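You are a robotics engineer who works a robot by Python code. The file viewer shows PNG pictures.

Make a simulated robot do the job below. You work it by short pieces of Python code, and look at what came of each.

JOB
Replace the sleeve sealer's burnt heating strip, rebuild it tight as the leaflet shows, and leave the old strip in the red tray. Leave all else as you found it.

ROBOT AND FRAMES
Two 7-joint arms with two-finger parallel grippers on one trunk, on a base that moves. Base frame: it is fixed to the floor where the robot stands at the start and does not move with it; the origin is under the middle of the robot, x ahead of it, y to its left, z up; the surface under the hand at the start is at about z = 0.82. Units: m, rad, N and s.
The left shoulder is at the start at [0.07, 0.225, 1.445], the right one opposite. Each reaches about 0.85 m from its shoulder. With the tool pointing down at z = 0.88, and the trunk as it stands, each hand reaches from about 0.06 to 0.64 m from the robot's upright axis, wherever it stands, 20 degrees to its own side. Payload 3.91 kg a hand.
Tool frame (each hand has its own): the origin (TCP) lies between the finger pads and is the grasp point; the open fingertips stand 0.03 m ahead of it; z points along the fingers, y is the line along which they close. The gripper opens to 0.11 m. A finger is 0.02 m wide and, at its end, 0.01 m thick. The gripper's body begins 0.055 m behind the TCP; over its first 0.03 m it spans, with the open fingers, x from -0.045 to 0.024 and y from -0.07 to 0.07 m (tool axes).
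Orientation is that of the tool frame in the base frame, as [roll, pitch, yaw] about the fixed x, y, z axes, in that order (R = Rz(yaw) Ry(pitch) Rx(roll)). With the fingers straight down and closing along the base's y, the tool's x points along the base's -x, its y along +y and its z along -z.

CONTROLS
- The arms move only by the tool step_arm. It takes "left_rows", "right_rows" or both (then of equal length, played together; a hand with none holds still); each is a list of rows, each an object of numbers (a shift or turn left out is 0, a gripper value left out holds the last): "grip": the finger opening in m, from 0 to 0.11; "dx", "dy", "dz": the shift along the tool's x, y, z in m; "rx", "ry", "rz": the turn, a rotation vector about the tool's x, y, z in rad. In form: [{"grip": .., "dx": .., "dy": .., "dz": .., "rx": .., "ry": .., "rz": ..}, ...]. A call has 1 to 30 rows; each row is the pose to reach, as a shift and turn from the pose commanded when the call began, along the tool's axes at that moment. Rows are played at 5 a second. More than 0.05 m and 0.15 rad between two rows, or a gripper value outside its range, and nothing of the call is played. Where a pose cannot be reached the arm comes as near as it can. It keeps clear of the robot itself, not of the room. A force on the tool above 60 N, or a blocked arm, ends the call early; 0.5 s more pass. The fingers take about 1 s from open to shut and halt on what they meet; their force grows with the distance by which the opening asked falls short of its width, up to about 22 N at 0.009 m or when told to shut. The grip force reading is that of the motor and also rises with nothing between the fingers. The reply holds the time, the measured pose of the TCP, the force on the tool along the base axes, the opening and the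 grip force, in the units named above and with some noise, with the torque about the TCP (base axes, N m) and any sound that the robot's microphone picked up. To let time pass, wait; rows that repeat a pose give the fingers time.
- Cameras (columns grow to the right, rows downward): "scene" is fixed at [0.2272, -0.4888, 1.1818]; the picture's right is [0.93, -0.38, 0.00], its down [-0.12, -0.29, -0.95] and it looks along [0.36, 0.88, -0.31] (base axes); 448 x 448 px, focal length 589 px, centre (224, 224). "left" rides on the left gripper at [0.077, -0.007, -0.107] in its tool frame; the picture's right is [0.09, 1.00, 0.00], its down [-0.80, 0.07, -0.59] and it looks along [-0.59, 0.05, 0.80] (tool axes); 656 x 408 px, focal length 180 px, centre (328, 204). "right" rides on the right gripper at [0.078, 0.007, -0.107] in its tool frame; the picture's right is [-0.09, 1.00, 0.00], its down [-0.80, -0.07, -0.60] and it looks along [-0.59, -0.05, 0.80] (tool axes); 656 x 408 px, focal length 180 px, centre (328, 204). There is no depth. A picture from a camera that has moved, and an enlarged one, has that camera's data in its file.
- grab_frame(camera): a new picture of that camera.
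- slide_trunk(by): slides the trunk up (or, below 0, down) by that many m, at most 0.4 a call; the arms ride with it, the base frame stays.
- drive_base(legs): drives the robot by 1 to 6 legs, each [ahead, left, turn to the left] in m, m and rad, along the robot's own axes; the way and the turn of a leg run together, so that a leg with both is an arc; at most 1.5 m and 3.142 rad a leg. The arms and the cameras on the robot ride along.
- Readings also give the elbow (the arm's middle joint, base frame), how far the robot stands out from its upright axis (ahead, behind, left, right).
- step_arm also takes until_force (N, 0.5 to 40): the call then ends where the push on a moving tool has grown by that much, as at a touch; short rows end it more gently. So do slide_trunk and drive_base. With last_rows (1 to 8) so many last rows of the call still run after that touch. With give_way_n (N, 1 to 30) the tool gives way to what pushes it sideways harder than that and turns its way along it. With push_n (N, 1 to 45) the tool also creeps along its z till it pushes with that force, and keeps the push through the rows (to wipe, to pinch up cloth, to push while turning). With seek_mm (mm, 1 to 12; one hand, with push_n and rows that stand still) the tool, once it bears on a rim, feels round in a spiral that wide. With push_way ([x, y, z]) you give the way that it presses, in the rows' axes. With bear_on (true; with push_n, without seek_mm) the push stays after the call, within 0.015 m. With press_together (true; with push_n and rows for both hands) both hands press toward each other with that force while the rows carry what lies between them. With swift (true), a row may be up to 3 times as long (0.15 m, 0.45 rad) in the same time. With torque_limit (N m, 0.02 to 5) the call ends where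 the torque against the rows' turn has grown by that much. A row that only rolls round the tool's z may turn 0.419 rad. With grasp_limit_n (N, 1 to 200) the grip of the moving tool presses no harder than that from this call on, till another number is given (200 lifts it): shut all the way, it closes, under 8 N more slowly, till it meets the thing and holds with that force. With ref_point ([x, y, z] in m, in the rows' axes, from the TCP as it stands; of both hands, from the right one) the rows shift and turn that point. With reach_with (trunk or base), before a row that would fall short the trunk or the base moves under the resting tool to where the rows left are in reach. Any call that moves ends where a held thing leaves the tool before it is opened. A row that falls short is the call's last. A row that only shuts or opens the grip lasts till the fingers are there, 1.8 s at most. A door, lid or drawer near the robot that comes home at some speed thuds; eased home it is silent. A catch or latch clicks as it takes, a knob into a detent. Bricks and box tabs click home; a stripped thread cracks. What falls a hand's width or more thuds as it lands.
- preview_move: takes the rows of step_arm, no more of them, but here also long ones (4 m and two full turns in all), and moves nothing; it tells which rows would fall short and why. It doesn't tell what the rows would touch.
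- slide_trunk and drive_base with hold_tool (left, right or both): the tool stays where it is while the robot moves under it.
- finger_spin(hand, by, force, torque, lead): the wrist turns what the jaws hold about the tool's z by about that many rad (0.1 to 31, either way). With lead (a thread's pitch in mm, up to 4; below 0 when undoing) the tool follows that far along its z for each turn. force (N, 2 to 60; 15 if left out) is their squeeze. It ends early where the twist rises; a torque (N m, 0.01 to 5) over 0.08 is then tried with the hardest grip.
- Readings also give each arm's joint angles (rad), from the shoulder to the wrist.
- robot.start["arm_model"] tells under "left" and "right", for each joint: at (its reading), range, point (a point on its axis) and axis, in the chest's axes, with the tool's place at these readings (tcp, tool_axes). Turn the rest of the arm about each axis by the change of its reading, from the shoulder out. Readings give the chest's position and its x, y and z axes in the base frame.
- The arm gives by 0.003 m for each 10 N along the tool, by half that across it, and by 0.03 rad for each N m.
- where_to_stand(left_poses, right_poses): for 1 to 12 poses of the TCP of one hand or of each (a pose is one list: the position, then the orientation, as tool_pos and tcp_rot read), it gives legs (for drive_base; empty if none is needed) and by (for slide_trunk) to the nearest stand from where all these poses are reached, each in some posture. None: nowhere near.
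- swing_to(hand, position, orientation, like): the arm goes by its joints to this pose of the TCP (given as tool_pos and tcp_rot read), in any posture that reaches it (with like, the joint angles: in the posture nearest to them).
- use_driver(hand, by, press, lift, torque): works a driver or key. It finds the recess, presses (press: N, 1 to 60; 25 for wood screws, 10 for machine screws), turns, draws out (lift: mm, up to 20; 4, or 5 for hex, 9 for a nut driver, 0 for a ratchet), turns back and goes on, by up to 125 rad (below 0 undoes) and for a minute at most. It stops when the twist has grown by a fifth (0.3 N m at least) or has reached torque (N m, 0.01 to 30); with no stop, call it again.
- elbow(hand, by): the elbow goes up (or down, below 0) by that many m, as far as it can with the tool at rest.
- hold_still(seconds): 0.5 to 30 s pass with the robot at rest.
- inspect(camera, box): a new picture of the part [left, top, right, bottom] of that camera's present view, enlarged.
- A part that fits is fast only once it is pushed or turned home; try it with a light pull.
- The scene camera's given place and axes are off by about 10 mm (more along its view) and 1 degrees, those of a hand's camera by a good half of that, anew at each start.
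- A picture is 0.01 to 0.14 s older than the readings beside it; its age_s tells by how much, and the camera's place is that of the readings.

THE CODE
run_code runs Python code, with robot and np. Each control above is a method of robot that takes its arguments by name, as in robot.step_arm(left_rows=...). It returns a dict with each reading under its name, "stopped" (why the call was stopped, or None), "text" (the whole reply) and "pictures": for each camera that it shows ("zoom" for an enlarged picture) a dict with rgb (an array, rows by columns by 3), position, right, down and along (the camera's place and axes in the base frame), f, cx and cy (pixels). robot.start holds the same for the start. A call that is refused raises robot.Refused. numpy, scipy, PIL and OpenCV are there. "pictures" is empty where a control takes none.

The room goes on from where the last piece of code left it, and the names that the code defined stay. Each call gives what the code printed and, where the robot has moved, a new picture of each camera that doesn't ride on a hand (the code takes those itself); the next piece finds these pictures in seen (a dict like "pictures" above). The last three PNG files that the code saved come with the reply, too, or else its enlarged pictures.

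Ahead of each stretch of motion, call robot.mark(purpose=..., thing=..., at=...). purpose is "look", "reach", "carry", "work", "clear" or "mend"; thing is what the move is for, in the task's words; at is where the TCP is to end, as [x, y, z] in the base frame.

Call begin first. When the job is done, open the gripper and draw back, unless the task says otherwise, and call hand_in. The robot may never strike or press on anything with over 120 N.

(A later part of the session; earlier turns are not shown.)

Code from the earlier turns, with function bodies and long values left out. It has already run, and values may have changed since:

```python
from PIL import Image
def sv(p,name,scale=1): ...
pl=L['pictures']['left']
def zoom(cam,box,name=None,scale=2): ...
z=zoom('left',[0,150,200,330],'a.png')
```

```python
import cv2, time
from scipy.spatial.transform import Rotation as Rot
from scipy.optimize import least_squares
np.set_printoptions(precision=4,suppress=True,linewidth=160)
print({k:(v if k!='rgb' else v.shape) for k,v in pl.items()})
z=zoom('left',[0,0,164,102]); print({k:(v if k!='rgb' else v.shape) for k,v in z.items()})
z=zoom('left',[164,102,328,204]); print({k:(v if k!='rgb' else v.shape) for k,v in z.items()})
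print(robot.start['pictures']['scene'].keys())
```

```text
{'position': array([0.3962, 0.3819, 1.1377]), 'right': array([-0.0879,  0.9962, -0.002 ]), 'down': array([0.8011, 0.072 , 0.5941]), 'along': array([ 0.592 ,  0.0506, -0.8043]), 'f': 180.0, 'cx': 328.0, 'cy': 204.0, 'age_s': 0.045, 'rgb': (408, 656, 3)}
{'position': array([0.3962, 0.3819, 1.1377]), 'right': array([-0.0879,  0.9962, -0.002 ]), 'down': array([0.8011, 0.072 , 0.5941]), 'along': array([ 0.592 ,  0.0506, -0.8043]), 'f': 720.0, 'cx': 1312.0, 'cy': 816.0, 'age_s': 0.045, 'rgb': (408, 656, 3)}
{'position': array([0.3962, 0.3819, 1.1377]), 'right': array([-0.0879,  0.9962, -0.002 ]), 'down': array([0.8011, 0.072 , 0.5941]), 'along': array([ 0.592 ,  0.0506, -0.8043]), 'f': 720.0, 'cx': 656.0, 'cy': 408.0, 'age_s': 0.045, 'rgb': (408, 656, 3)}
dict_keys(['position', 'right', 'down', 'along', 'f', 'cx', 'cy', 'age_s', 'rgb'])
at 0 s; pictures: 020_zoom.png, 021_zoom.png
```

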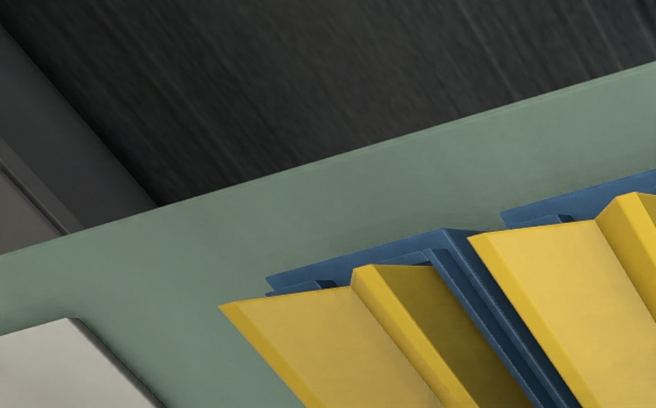

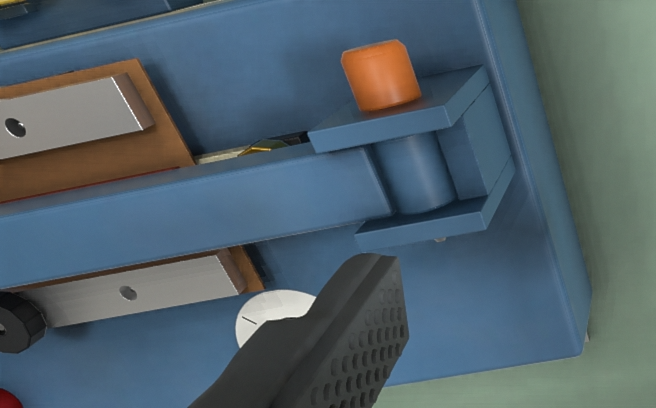

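```python
import pickle, os
last=dict(robot.start)
def hires(cam,k=4,rows=None,cols=None):
    W,H=(448,448) if cam=='scene' else (656,408)
    w,h=W//k,H//k
    out=np.zeros((H*k,W*k,3),np.uint8); meta=None
    for j in (rows if rows is not None else range(k)):
        for i in (cols if cols is not None else range(k)):
            z=robot.inspect(camera=cam,box=[i*w,j*h,(i+1)*w,(j+1)*h])['pictures']['zoom']
            out[j*H:(j+1)*H,i*W:(i+1)*W]=z['rgb']
            if meta is None:
                meta={kk:(np.array(v) if kk in('position','right','down','along') else v) for kk,v in z.items() if kk!='rgb'}
                meta['cx']=z['cx']+i*W; meta['cy']=z['cy']+j*H
    meta['rgb']=out; meta['cam']=cam
    return meta
def Rc(p): return np.array([p['right'],p['down'],p['along']]).T
def ray(p,u,v):
    d=Rc(p)@np.array([(u-p['cx'])/p['f'],(v-p['cy'])/p['f'],1.0]); return np.array(p['position']),d/np.linalg.norm(d)
def onz(p,u,v,z):
    o,d=ray(p,u,v); return o+d*(z-o[2])/d[2]
def proj(p,X):
    q=(np.asarray(X)-p['position'])@Rc(p)
    return np.stack([p['cx']+p['f']*q[...,0]/q[...,2],p['cy']+p['f']*q[...,1]/q[...,2]],-1)
def tri(obs):
    A=np.zeros((3,3));b=np.zeros(3);rs=[ray(*o) for o in obs]
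    for o,d in rs:
        M=np.eye(3)-np.outer(d,d);A+=M;b+=M@o
    X=np.linalg.solve(A,b)
    return X,[round(float(np.linalg.norm(np.cross(X-o,d))*1000),1) for o,d in rs]
def crop(p,box,name,scale=1,grid=50):
    x0,y0,x1,y1=[int(b) for b in box]
    x0=max(x0,0);y0=max(y0,0)
    im=cv2.resize(np.ascontiguousarray(p['rgb'][y0:y1,x0:x1]),None,fx=scale,fy=scale,interpolation=cv2.INTER_CUBIC)
    if grid:
        for x in range((x0//grid+1)*grid,x1,grid):
            X=int((x-x0)*scale);cv2.line(im,(X,0),(X,8),(255,255,0),1);cv2.putText(im,str(x),(X-15,22),0,0.4,(255,255,0),1)
        for y in range((y0//grid+1)*grid,y1,grid):
            Y=int((y-y0)*scale);cv2.line(im,(0,Y),(8,Y),(255,255,0),1);cv2.putText(im,str(y),(10,Y+4),0,0.4,(255,255,0),1)
    Image.fromarray(im).save(name)
def ortho(p,z,xr,yr,res=0.0005,name=None,O=np.zeros(3),Rm=np.eye(3),step=0.02):
    # picture: up = +x, left = +y (in frame O,Rm)
    xs=np.arange(xr[1],xr[0],-res);ys=np.arange(yr[1],yr[0],-res)
    Xg,Yg=np.meshgrid(xs,ys,indexing='ij')
    P=np.stack([Xg,Yg,np.full_like(Xg,z)],-1)@Rm.T+O
    uv=(proj(p,P)-0.5).astype(np.float32)
    im=cv2.remap(p['rgb'],uv[...,0],uv[...,1],cv2.INTER_CUBIC)
    raw=im.copy()
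    if step:
      for x in np.arange(np.ceil(xr[0]/step)*step,xr[1],step):
        r=int(round((xr[1]-x)/res));cv2.line(im,(0,r),(8,r),(255,255,0),1);cv2.putText(im,'%.3f'%x,(10,r+4),0,0.35,(255,255,0),1)
        for y in np.arange(np.ceil(yr[0]/step)*step,yr[1],step):
            c=int(round((yr[1]-y)/res));cv2.circle(im,(c,r),1,(255,0,255),-1)
      for y in np.arange(np.ceil(yr[0]/step)*step,yr[1],step):
        c=int(round((yr[1]-y)/res));cv2.line(im,(c,0),(c,8),(255,255,0),1);cv2.putText(im,'%.0f'%(y*1000),(c-12,20),0,0.35,(255,255,0),1)
    if name: Image.fromarray(im).save(name)
    return im
t=time.time()
L0=hires('left');R0=hires('right');S0=hires('scene')
print(time.time()-t)
for p,h in((L0,'left'),(R0,'right')):
    p['tp']=np.array(robot.start[h+'_tool_pos']);p['tr']=np.array(robot.start[h+'_tcp_rot'])
crop(L0,[0,100,1400,1200],'a.png',1,100)
crop(R0,[1200,200,2624,1100],'b.png',1,100)
crop(S0,[450,750,1792,1792],'c.png',1,100)
```

```text
21.967310667037964
at 0 s; pictures: a.png, b.png, c.png
```

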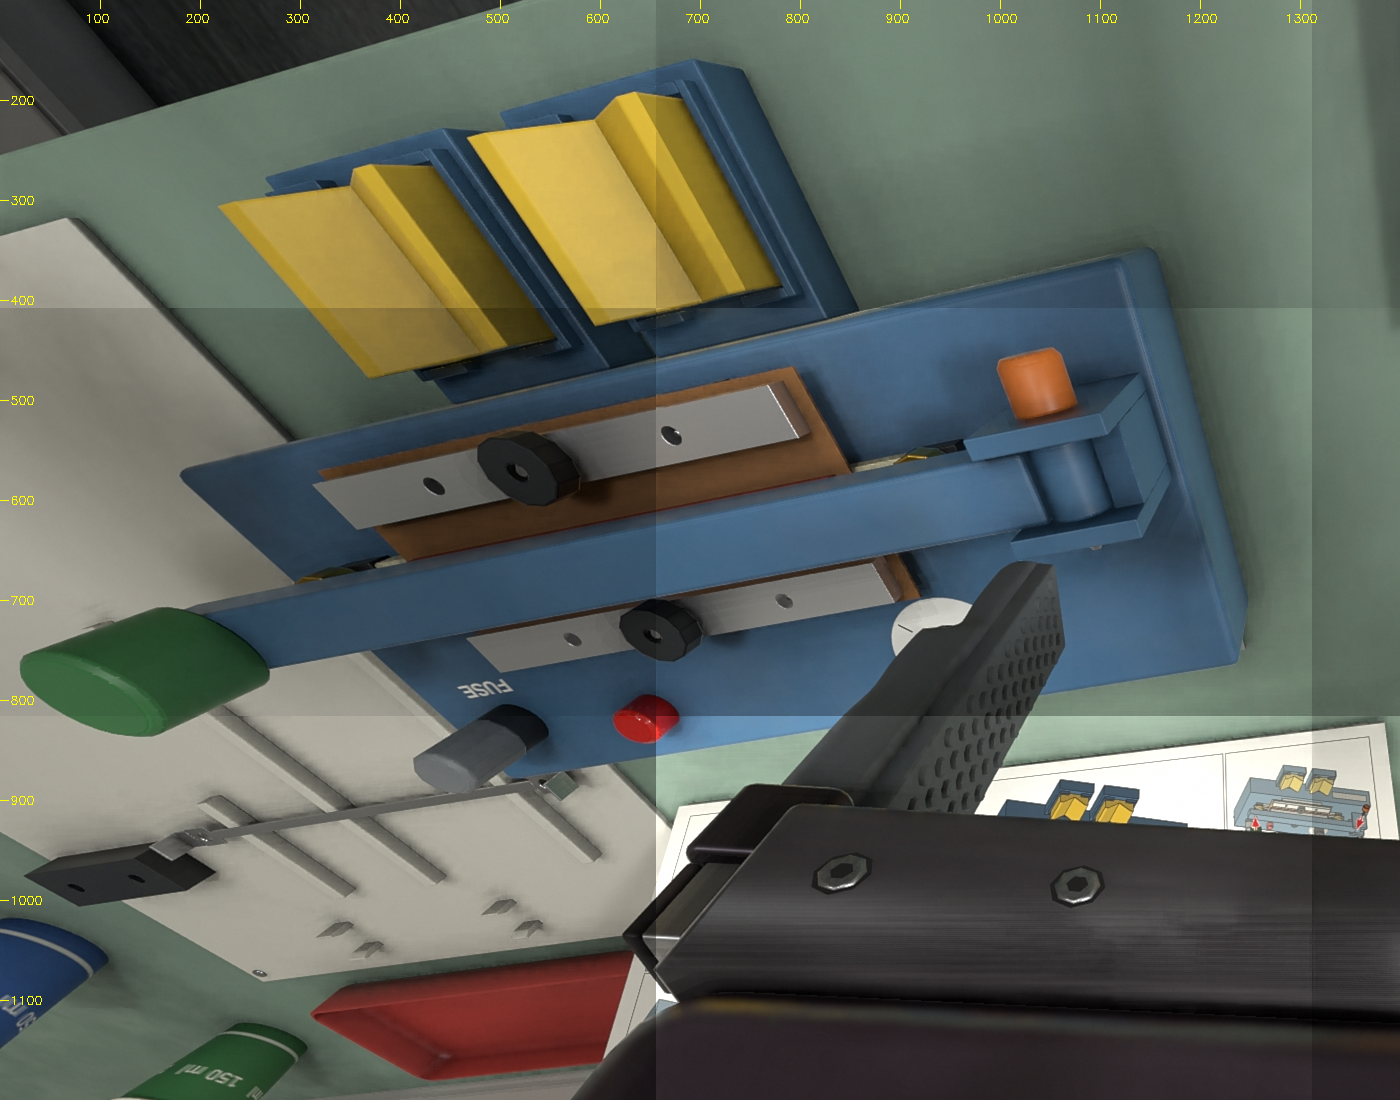

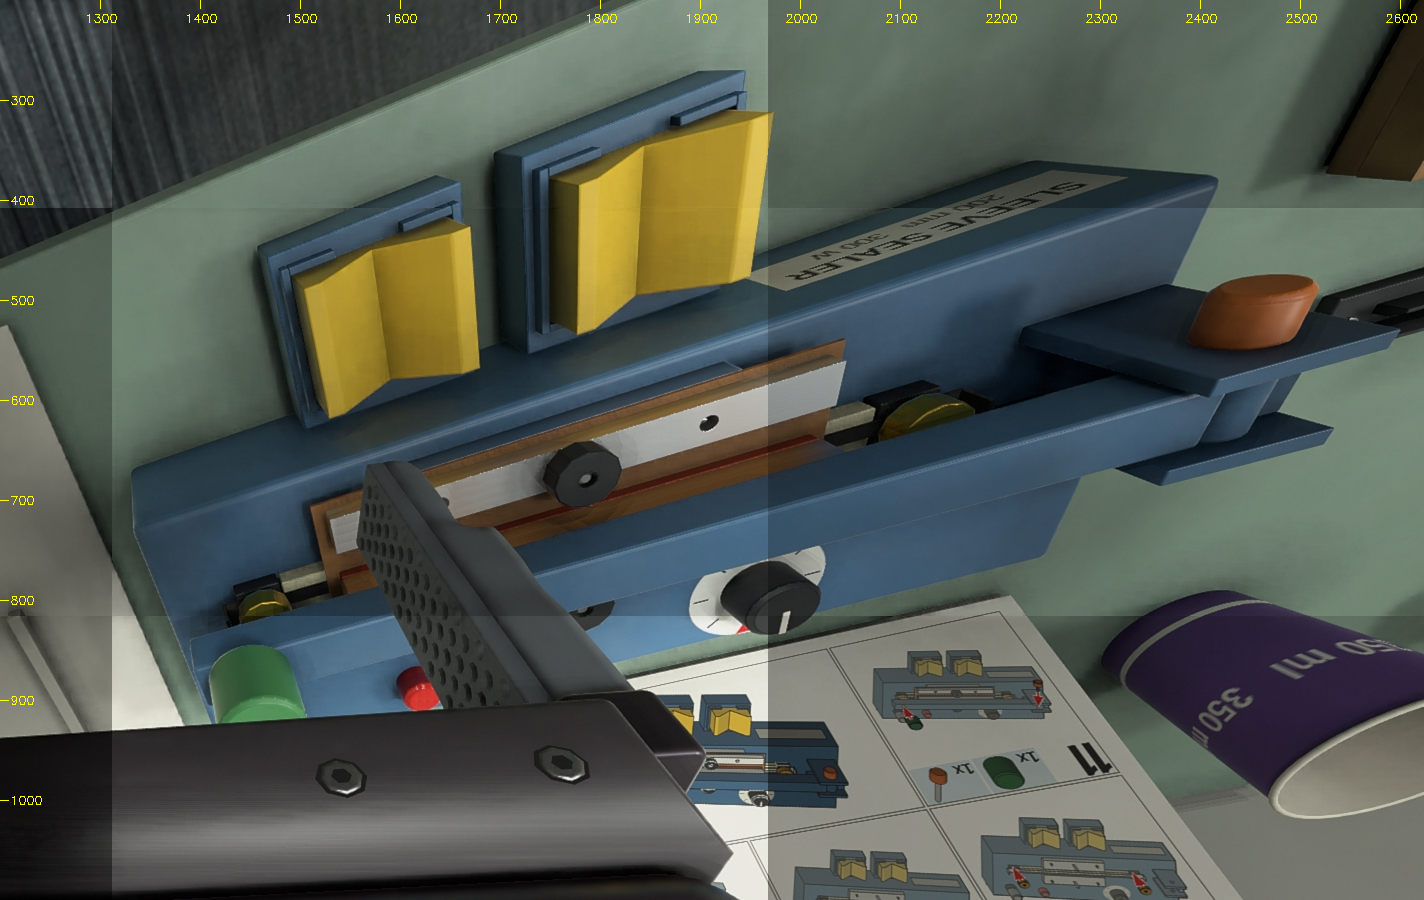

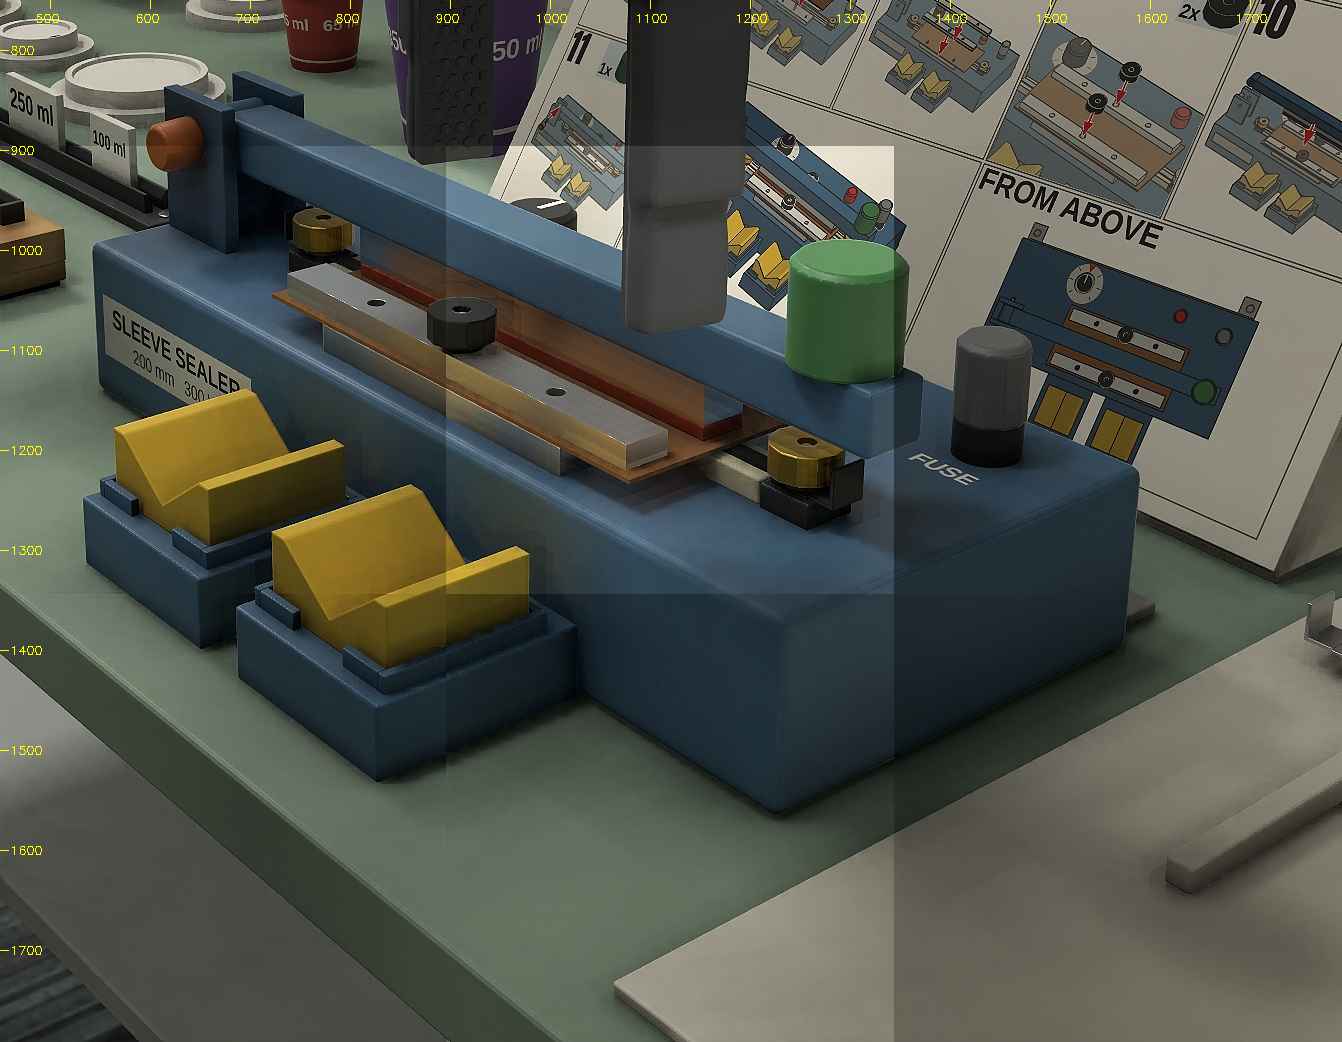

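```python
pts={
'nutF':((516,570),(1787,678),(911,1059)),
'holeFL':((671,535),(1909,623),(826,1052)),
'holeFR':((434,586),None,(1005,1142)),
'covFL':((793,467),(2045,539),(722,1045)),
'covFR':((318,570),(1510,704),(1082,1231)),
'V1':((636,192),(1973,312),(565,1178)),
'V2':((218,306),(1494,478),(836,1353)),
'chkR':((964,539),(2414,580),(672,860)),
'chkL':((1101,513),(2598,529),(615,838)),
'board':((68,318),(1208,526),(1065,1735)),
}
for k,v in pts.items():
    ob=[(p,*uv) for p,uv in zip((L0,R0,S0),v) if uv]
    print(k,*tri(ob),'| LR',*(tri(ob[:2]) if v[1] else ''))
ortho(L0,0.826,(0.25,0.95),(-0.5,0.45),0.0008,'a.png',step=0.05)
ortho(R0,0.826,(0.15,0.85),(-0.6,0.35),0.0008,'b.png',step=0.05)
```

```text
nutF [0.4893 0.1343 0.9073] [2.4, 3.4, 4.0] | LR [0.4919 0.1325 0.9043] [0.7, 0.7]
holeFL [0.478  0.1784 0.8951] [2.3, 3.5, 4.2] | LR [0.4805 0.1769 0.8921] [0.6, 0.6]
holeFR [0.5015 0.0952 0.8968] [2.2, 2.2] | LR
covFL [0.4557 0.2193 0.8859] [2.2, 3.2, 4.2] | LR [0.458  0.2181 0.8831] [0.5, 0.5]
covFR [0.5031 0.0444 0.8874] [2.9, 3.0, 3.1] | LR [0.5056 0.0423 0.8841] [1.5, 1.5]
V1 [0.3904 0.1835 0.863 ] [1.8, 3.0, 3.9] | LR [0.3919 0.1823 0.86  ] [0.2, 0.2]
V2 [0.4278 0.0398 0.8648] [4.6, 4.9, 4.6] | LR [0.4299 0.0365 0.8583] [2.5, 2.5]
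chkR [0.4605 0.2892 0.9302] [1.4, 3.9, 4.4] | LR [0.4629 0.2882 0.9268] [0.0, 0.0]
chkL [0.4501 0.328  0.9295] [1.5, 3.2, 4.0] | LR [0.4523 0.3275 0.9267] [0.1, 0.1]
board [ 0.4436 -0.0709  0.8201] [2.7, 2.5, 3.2] | LR [ 0.4457 -0.0742  0.8162] [0.8, 0.8]
at 0 s; pictures: a.png, b.png
```

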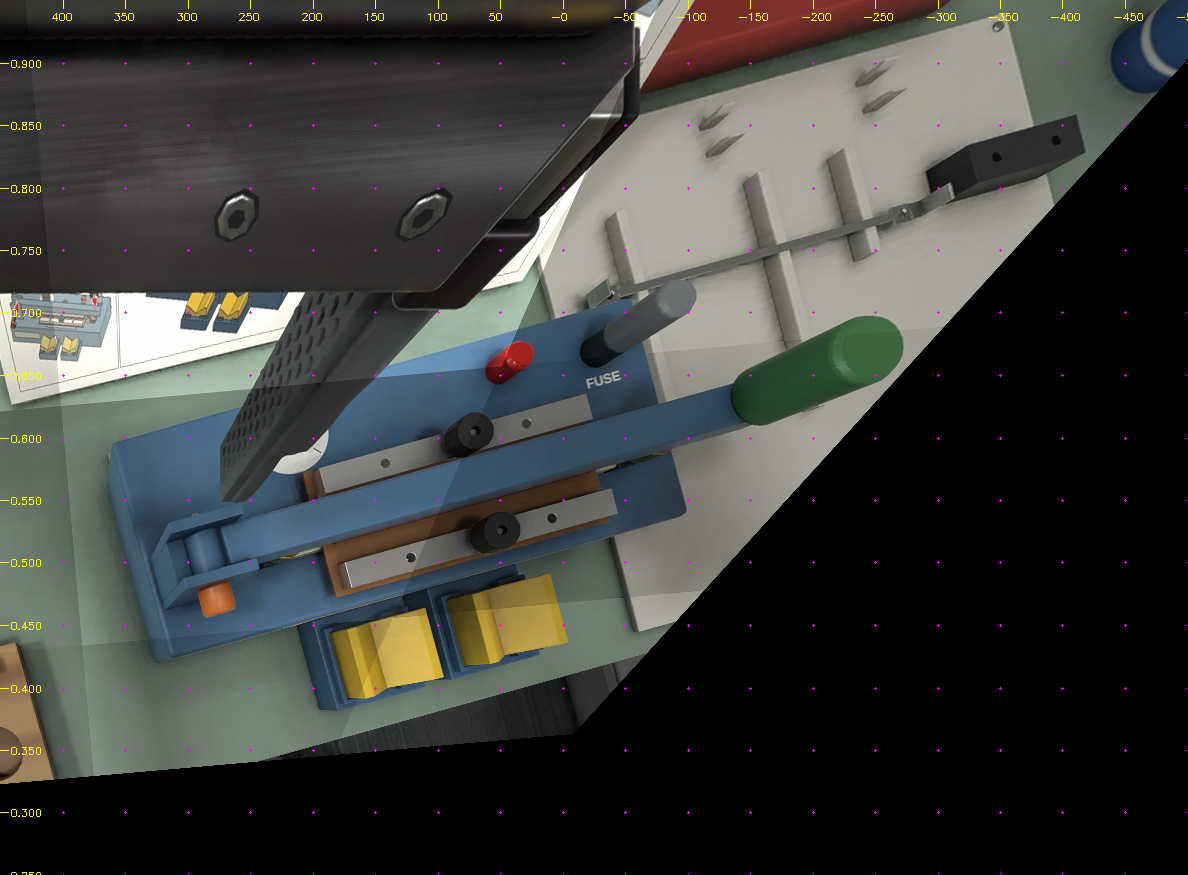

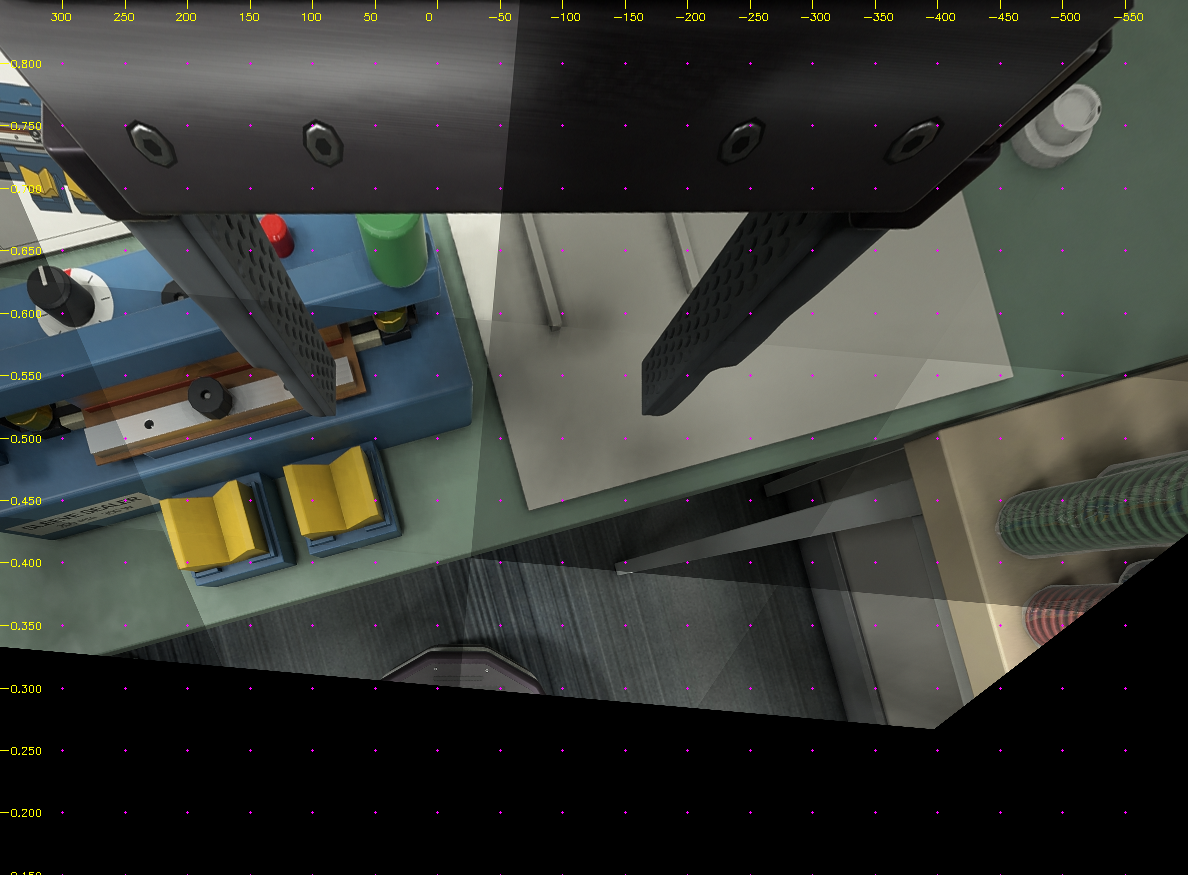

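```python
crop(R0,[0,0,1700,1100],'a.png',0.8,100)
crop(S0,[1130,1130,1370,1330],'b.png',4,20)
crop(S0,[590,800,900,1060],'c.png',3.5,20)
```

```text
at 0 s; pictures: a.png, b.png, c.png
```

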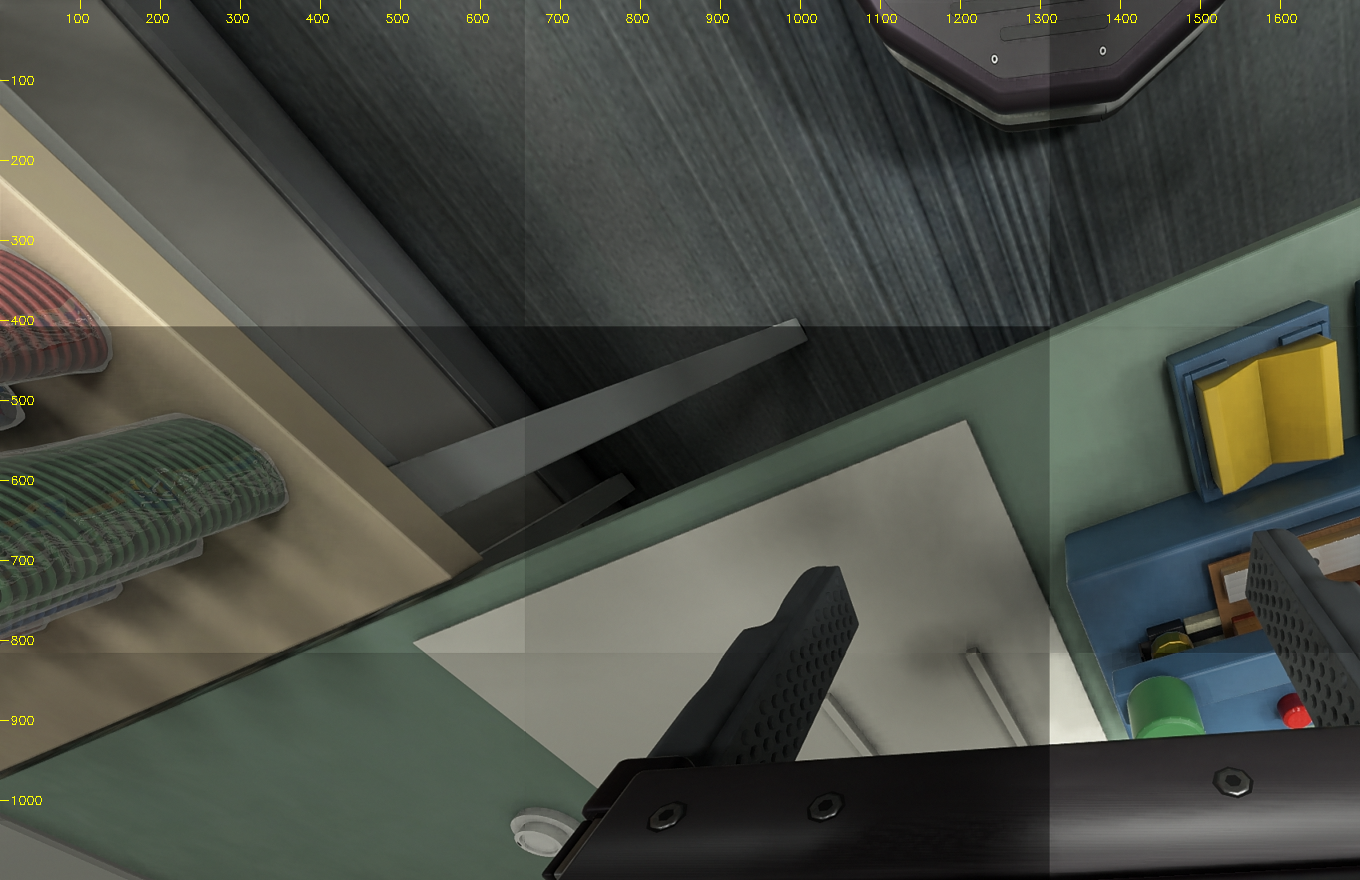

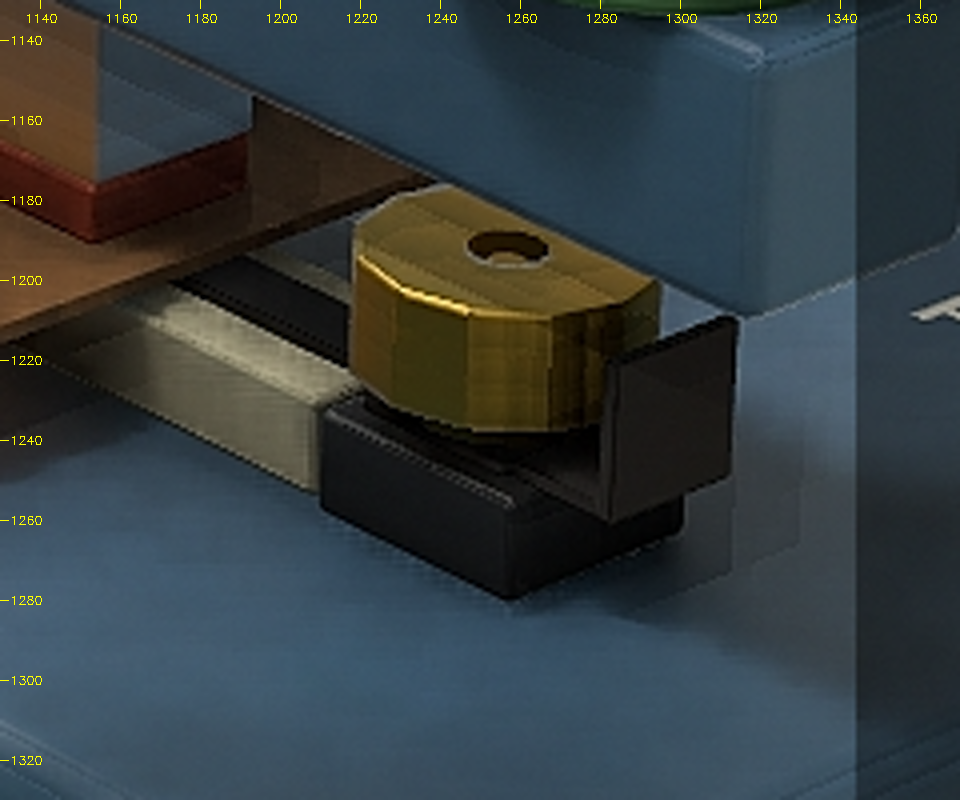

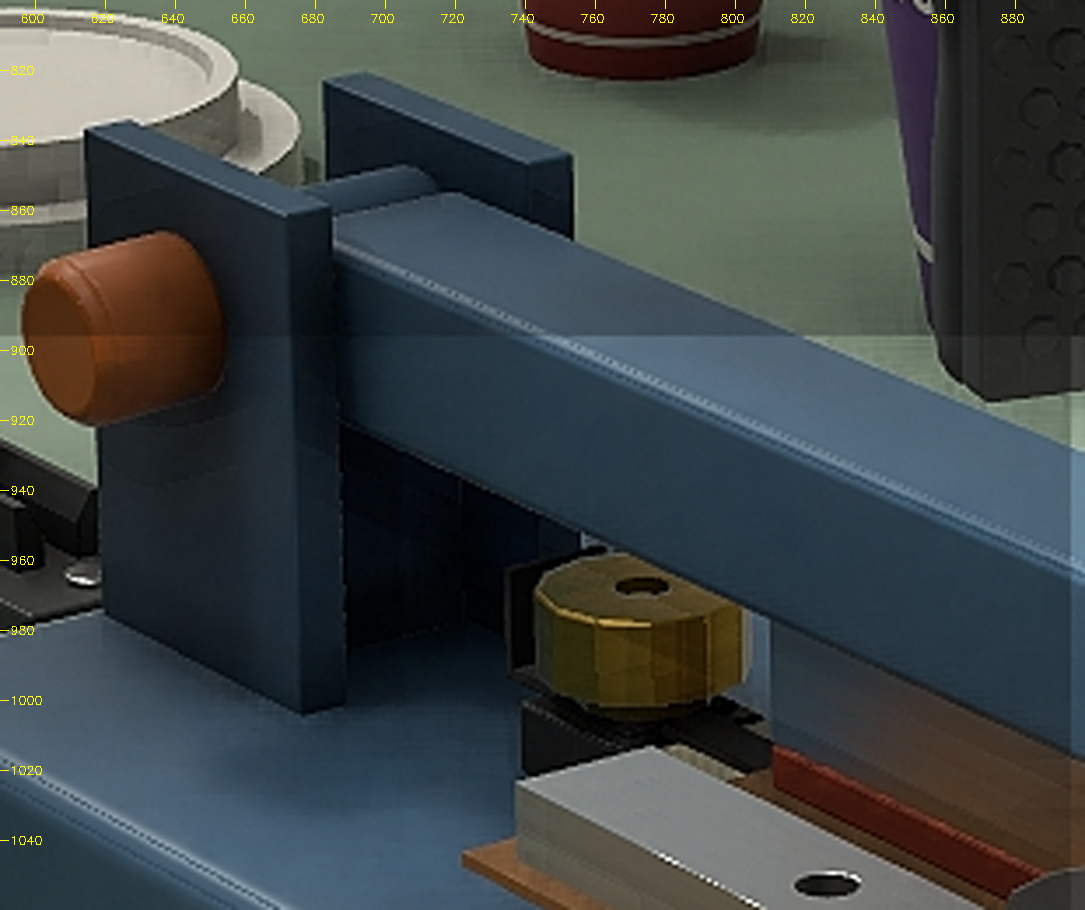

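```python
TH=np.radians(15.2)
def Rz(t): return Rot.from_euler('z',t).as_matrix()
RW=Rz(TH)
def toW(X): return np.asarray(X)@RW
def frW(X): return np.asarray(X)@RW.T
for k,v in pts.items():
    ob=[(p,*uv) for p,uv in zip((L0,R0,S0),v) if uv]
    print(k,toW(tri(ob[:2])[0]))
for n,uv,z in [('boardFarR',(265,1080),.816),('trayNearR',(312,1115),.84),('trayFarR',(430,1178),.84),('trayNearLvis',(625,1052),.84),('crad1',(337,1028),.826),('crad2',(368,1049),.826),('crad3',(500,1006),.826),('crad4',(528,1028),.826),('stripR',(200,940),.826),('stripL',(540,886),.826),('rail1far',(597,958),.822),('rail2far',(440,980),.822),('rail3far',(350,993),.822),('rail3near',(203,901),.822),('leafletR',(680,905),.816),('leafletL',(1383,824),.816)]:
    print(n,toW(onz(L0,*uv,z)))
for n,uv,z in [('rail1near',(1213,810),.822),('boardNearR',(517,802),.816),('edge',(1700,200),.812),('cart',(565,722),.80),('cartleg',(1002,412),0),('base',(1320,150),0.1)]:
    print(n,toW(onz(R0,*uv,z)))
AM=robot.start['arm_model']
def fk(h,q):
    m=AM[h];R=np.eye(3);t=np.zeros(3);el=None
    for i in range(7):
        ax=np.array(m['axis'][i]);p=np.array(m['point'][i])
        if i==3: el=R@p+t
        r=Rot.from_rotvec(ax/np.linalg.norm(ax)*(q[i]-m['at'][i])).as_matrix()
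        t=R@(p-r@p)+t;R=R@r
    return R@np.array(m['tcp'])+t,R@np.array(m['tool_axes']).T,el
Rdown=np.diag([-1.,1,-1])
def RT(yaw,tilt=0):
    # tool down, yaw from bench-square; tilt>0 leans fingertips away from robot (about bench b axis)
    return RW@Rot.from_euler('y',-tilt).as_matrix()@Rz(yaw)@Rdown
def ik(h,P,R,stand,dz,q0=None):
    a0,b0,hd=stand;Rb=RW@Rz(hd);c=frW([a0,b0,1.444+dz])
    Pc=Rb.T@(P-c);Rcx=Rb.T@R;rg=np.array(AM[h]['range']);q0=np.array(AM[h]['at']) if q0 is None else q0
    def f(q):
        p,r,e=fk(h,q);return np.r_[(p-Pc)*100,Rot.from_matrix(r.T@Rcx).as_rotvec()*30,(q-q0)[:6]*0.02]
    s=least_squares(f,np.clip(q0,rg[:,0]+.06,rg[:,1]-.06),bounds=(rg[:,0]+.05,rg[:,1]-.05))
    return s.x,np.linalg.norm(s.fun[:6]),toW(Rb@fk(h,s.x)[2]+c)
T=[('left','pin',[.5,.18,.925],0,0),('left','pinout',[.44,.18,.925],0,0),('left','park',[.46,.32,1.0],0,0),('right','armup',[.54,-.02,1.03],np.pi/2,0),('right','armup',[.54,-.02,1.03],-np.pi/2,0),('right','nutL',[.54,.125,.915],0,0),('right','nutLup',[.54,.125,.98],0,0),('right','crad',[.78,-.39,.87],np.pi/2,0),('right','near',[.45,-.25,.85],0,0),('right','tray',[.87,-.36,.86],0,0.4),('right','tray',[.87,-.36,.86],0,0.)]
for stand,dz in (((.12,-.10,.3),-0.05),((.15,-.10,.3),-0.05)):
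    print(stand,dz)
    for h,n,P,y,tl in T:
        q,e,el=ik(h,frW(P),RT(y,tl),stand,dz);print(n,np.round(q,2),round(e,2),el)
```

```text
nutF [ 0.5095 -0.0011  0.9043]
holeFL [0.5101 0.0447 0.8921]
holeFR [ 0.5089 -0.0397  0.8968]
covFL [0.4991 0.0904 0.8831]
covFR [ 0.499  -0.0918  0.8841]
V1 [0.4259 0.0732 0.86  ]
V2 [ 0.4244 -0.0775  0.8583]
chkR [0.5223 0.1567 0.9268]
chkL [0.5224 0.1975 0.9267]
board [ 0.4107 -0.1885  0.8162]
boardFarR [ 0.8234 -0.6115  0.816 ]
trayNearR [ 0.8412 -0.5574  0.84  ]
trayFarR [ 0.9361 -0.5536  0.84  ]
trayNearLvis [ 0.8136 -0.2702  0.84  ]
crad1 [ 0.7704 -0.4719  0.826 ]
crad2 [ 0.7943 -0.4731  0.826 ]
crad3 [ 0.7697 -0.3409  0.826 ]
crad4 [ 0.7934 -0.3415  0.826 ]
stripR [ 0.6825 -0.4716  0.826 ]
stripL [ 0.6803 -0.2276  0.826 ]
rail1far [ 0.7431 -0.2476  0.822 ]
rail2far [ 0.7436 -0.3656  0.822 ]
rail3far [ 0.7442 -0.4366  0.822 ]
rail3near [ 0.658  -0.4432  0.822 ]
leafletR [ 0.7153 -0.1712  0.816 ]
leafletL [0.7287 0.2603 0.816 ]
rail1near [ 0.5425 -0.2467  0.822 ]
boardNearR [ 0.4107 -0.6018  0.816 ]
edge [0.3719 0.014  0.812 ]
cart [ 0.3858 -0.5525  0.8   ]
cartleg [ 0.3329 -0.5713  0.    ]
base [ 0.2433 -0.0712  0.1   ]
(0.12, -0.1, 0.3) -0.05
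pin [ 0.04  0.03 -0.27  1.65  0.36 -1.69 -0.38] 0.0 [0.1454 0.1453 1.0957]
pinout [-0.15  0.08 -0.27  1.84  0.38 -1.69 -0.4 ] 0.0 [0.086  0.1446 1.0958]
park [ 0.07  0.13  0.04  1.8   0.41 -1.9  -0.74] 0.0 [0.1442 0.1841 1.0997]
armup [ 0.12 -0.06 -0.46  1.83  0.   -1.96 -0.81] 0.21 [ 0.2932 -0.2555  1.0997]
armup [ 0.12 -0.06 -0.46  1.83  0.   -1.96  2.33] 0.21 [ 0.2932 -0.2555  1.0997]
nutL [ 0.37 -0.28 -0.61  1.07  0.01 -1.54  0.96] 0.0 [ 0.3361 -0.1708  1.1355]
nutLup [ 0.38 -0.28 -0.61  1.25  0.   -1.72  0.97] 0.0 [ 0.3365 -0.1707  1.1357]
crad [ 0.57  0.28  0.39  0.7  -0.03 -1.33 -1.72] 0.0 [ 0.4397 -0.332   1.164 ]
near [-0.56 -0.05  0.04  1.94  0.12 -1.37  0.12] 0.0 [ 0.1092 -0.3244  1.1296]
tray [ 0.76  0.32  0.24  0.33 -0.12 -0.74  0.01] 0.0 [ 0.4783 -0.3295  1.202 ]
tray [ 0.95  0.33  0.23  0.12  0.   -1.04 -0.1 ] 4.5 [ 0.5098 -0.3236  1.2463]
(0.15, -0.1, 0.3) -0.05
pin [-0.06  0.06 -0.27  1.75  0.37 -1.69 -0.39] 0.0 [0.1457 0.1454 1.0943]
pinout [-0.25  0.11 -0.26  1.93  0.39 -1.67 -0.42] 0.0 [0.0863 0.1427 1.1002]
park [-0.02  0.14  0.07  1.89  0.43 -1.91 -0.78] 0.0 [0.148  0.178  1.0974]
armup [ 0.05 -0.03 -0.52  1.9   0.   -1.96 -0.75] 0.45 [ 0.3062 -0.2688  1.0961]
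armup [ 0.05 -0.03 -0.52  1.9   0.   -1.96  2.39] 0.45 [ 0.3062 -0.2688  1.0961]
nutL [ 0.31 -0.26 -0.68  1.16  0.   -1.57  1.02] 0.0 [ 0.3509 -0.1813  1.1262]
nutLup [ 0.31 -0.27 -0.67  1.33 -0.01 -1.75  1.03] 0.0 [ 0.3518 -0.1796  1.1272]
crad [ 0.43  0.22  0.44  0.93  0.02 -1.41 -1.77] 0.0 [ 0.434  -0.3251  1.1378]
near [-0.66 -0.04  0.01  1.99  0.11 -1.33  0.16] 0.0 [ 0.1159 -0.335   1.1447]
tray [ 0.52  0.28  0.27  0.71 -0.19 -0.88  0.11] 0.0 [ 0.4582 -0.3352  1.1555]
tray [ 0.93  0.33  0.24  0.12  0.   -1.06 -0.11] 2.22 [ 0.5373 -0.3247  1.2421]
at 0 s; pictures: none, as the robot has not moved
```

```python
def rpy2R(r): return Rot.from_euler('xyz',r).as_matrix()
def upd(r,show=True):
    global last
    for k,v in r.items():
        if k!='pictures': last[k]=v
    if show: stat(r)
    return r
def pose(h): return np.array(last[h+'_tool_pos']),rpy2R(last[h+'_tcp_rot'])
def ang(R):
    M=RW.T@R@Rdown.T
    return Rot.from_matrix(M).as_euler('zyx')  # yaw first (about tool axis), then about b, a
def stat(r=None,hs=('left','right')):
    if r is not None:
        print('t',r.get('clock'),'stopped:',r.get('stopped'))
        ex=[l for l in r['text'].split('\n') if not any(l.startswith(s) for s in('clock','left_','right_','trunk','robot x','stands out','chest'))]
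        if ex: print(' | '.join(ex))
    for h in hs:
        p,R=pose(h)
        print(h,'W',toW(p),'ang',ang(R),'F',np.round(toW(last[h+'_ft_force']),1),'T',np.round(toW(last[h+'_torque']),2),'w',last[h+'_grip_width'],'gf',last[h+'_grasp_force'],'q',np.round(last[h+'_joint angles'],2))
th=TH+0.3+0.002
D=frW([0.14,-0.10,0])[:2]-np.array([-0.002,0])
V=np.array([[np.sin(th),-(1-np.cos(th))],[1-np.cos(th),np.sin(th)]])/th
u=np.linalg.solve(V,D);print(u,th)
robot.mark(purpose='reach',thing='sleeve sealer',at=[0.55,0.153,1.028])
r=upd(robot.drive_base(legs=[[float(u[0]),float(u[1]),float(th)]]))
print(r['text'])
```

```text
[ 0.142  -0.1045] 0.5672900463031381
t 2.1 stopped: None
left W [0.4812 0.4071 1.0315] ang [ 0.2953 -0.0029 -0.006 ] F [-0.8  0.5 -0.3] T [-0.04  0.05 -0.02] w 0.1101 gf 0.0 q [ 0.16  0.16  0.22  1.61  0.46 -1.83 -0.7 ]
right W [0.5747 0.0016 1.0293] ang [ 0.2983 -0.0013 -0.0044] F [-0.1 -0.6  0.3] T [-0.04 -0.03 -0.05] w 0.1101 gf 0.0 q [ 0.13 -0.06 -0.5   1.67  0.03 -1.82  0.47]
clock: 2.1
left_tool_pos: [0.3576, 0.519, 1.0315]
left_tcp_rot: [-3.135, 0.001, -2.581]
left_ft_force: [-0.9, 0.3, -0.3]
left_torque: [-0.05, 0.04, -0.02]
left_grip_width: 0.1101
left_grasp_force: 0.0
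left_joint angles: [0.164, 0.155, 0.223, 1.611, 0.463, -1.833, -0.696]
left_elbow: [0.134, 0.2473, 1.1559]
right_tool_pos: [0.5542, 0.1522, 1.0293]
right_tcp_rot: [-3.137, 0.0, -2.578]
right_ft_force: [0.1, -0.6, 0.3]
right_torque: [-0.03, -0.04, -0.05]
right_grip_width: 0.1101
right_grasp_force: 0.0
right_joint angles: [0.133, -0.061, -0.496, 1.67, 0.03, -1.815, 0.469]
right_elbow: [0.3758, -0.1603, 1.1514]
trunk travel left (down, up): [-0.94, 0.0]
robot x, y, heading: [0.1664, -0.0617, 0.559]
stands out: [0.522, 0.265, 0.457, 0.283]
chest position: [0.1673, -0.056, 1.4441]
chest axes: [[0.8462, 0.5329, -0.002], [-0.5329, 0.8462, -0.0016], [0.0009, 0.0024, 1.0]]
at 2 s; pictures: scene
```

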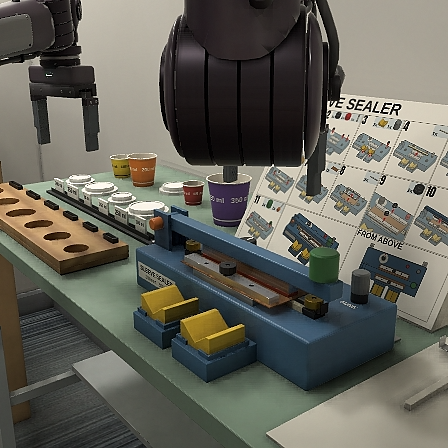

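```python
for i in range(5):
    r=upd(robot.hold_still(seconds=0.5),False)
    p=robot.grab_frame(camera='right')['pictures']['right']
    print(r['right_tool_pos'],r['right_tcp_rot'],r['left_tool_pos'],r['left_tcp_rot'],r['right_ft_force'],r['robot x, y, heading'],p['position'],p['along'])
print(repr(p['position'][0]),repr(r['right_tool_pos'][0]))
L1=hires('left',rows=[0,1,2]);R1=hires('right',rows=[0,1,2,3]);S1=hires('scene')
crop(L1,[0,100,1500,1224],'a.png',1,100)
crop(R1,[500,100,2000,1100],'b.png',1,100)
crop(R1,[0,0,2624,1632],'c.png',0.5,200)
```

```text
[0.5549, 0.1531, 1.0273] [-3.139, -0.002, -2.578] [0.3595, 0.5195, 1.0308] [-3.137, -0.001, -2.581] [0.9, 0.4, 0.1] [0.1666, -0.0617, 0.559] [0.4861 0.1167 1.1344] [ 0.5289  0.2704 -0.8044]
[0.5553, 0.153, 1.027] [-3.139, -0.002, -2.578] [0.3598, 0.5196, 1.0306] [-3.137, -0.001, -2.581] [-0.1, 0.1, -0.2] [0.1666, -0.0617, 0.559] [0.4865 0.1167 1.1342] [ 0.5287  0.2701 -0.8046]
[0.5551, 0.153, 1.0272] [-3.139, -0.002, -2.578] [0.3593, 0.5193, 1.0307] [-3.137, -0.001, -2.581] [-0.8, -0.3, 0.2] [0.1667, -0.0617, 0.559] [0.4863 0.1167 1.1343] [ 0.5289  0.2703 -0.8045]
[0.555, 0.1531, 1.0272] [-3.139, -0.002, -2.578] [0.3592, 0.5192, 1.0307] [-3.137, -0.001, -2.581] [0.2, 0.3, -0.1] [0.1666, -0.0617, 0.559] [0.4862 0.1167 1.1343] [ 0.5289  0.2703 -0.8045]
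[0.555, 0.153, 1.0272] [-3.139, -0.002, -2.578] [0.3593, 0.5192, 1.0307] [-3.137, -0.001, -2.581] [0.2, -0.4, 0.3] [0.1666, -0.0617, 0.559] [0.4862 0.1167 1.1343] [ 0.5289  0.2703 -0.8045]
np.float64(0.4862) 0.555
at 5 s; pictures: scene, a.png, b.png, c.png
```

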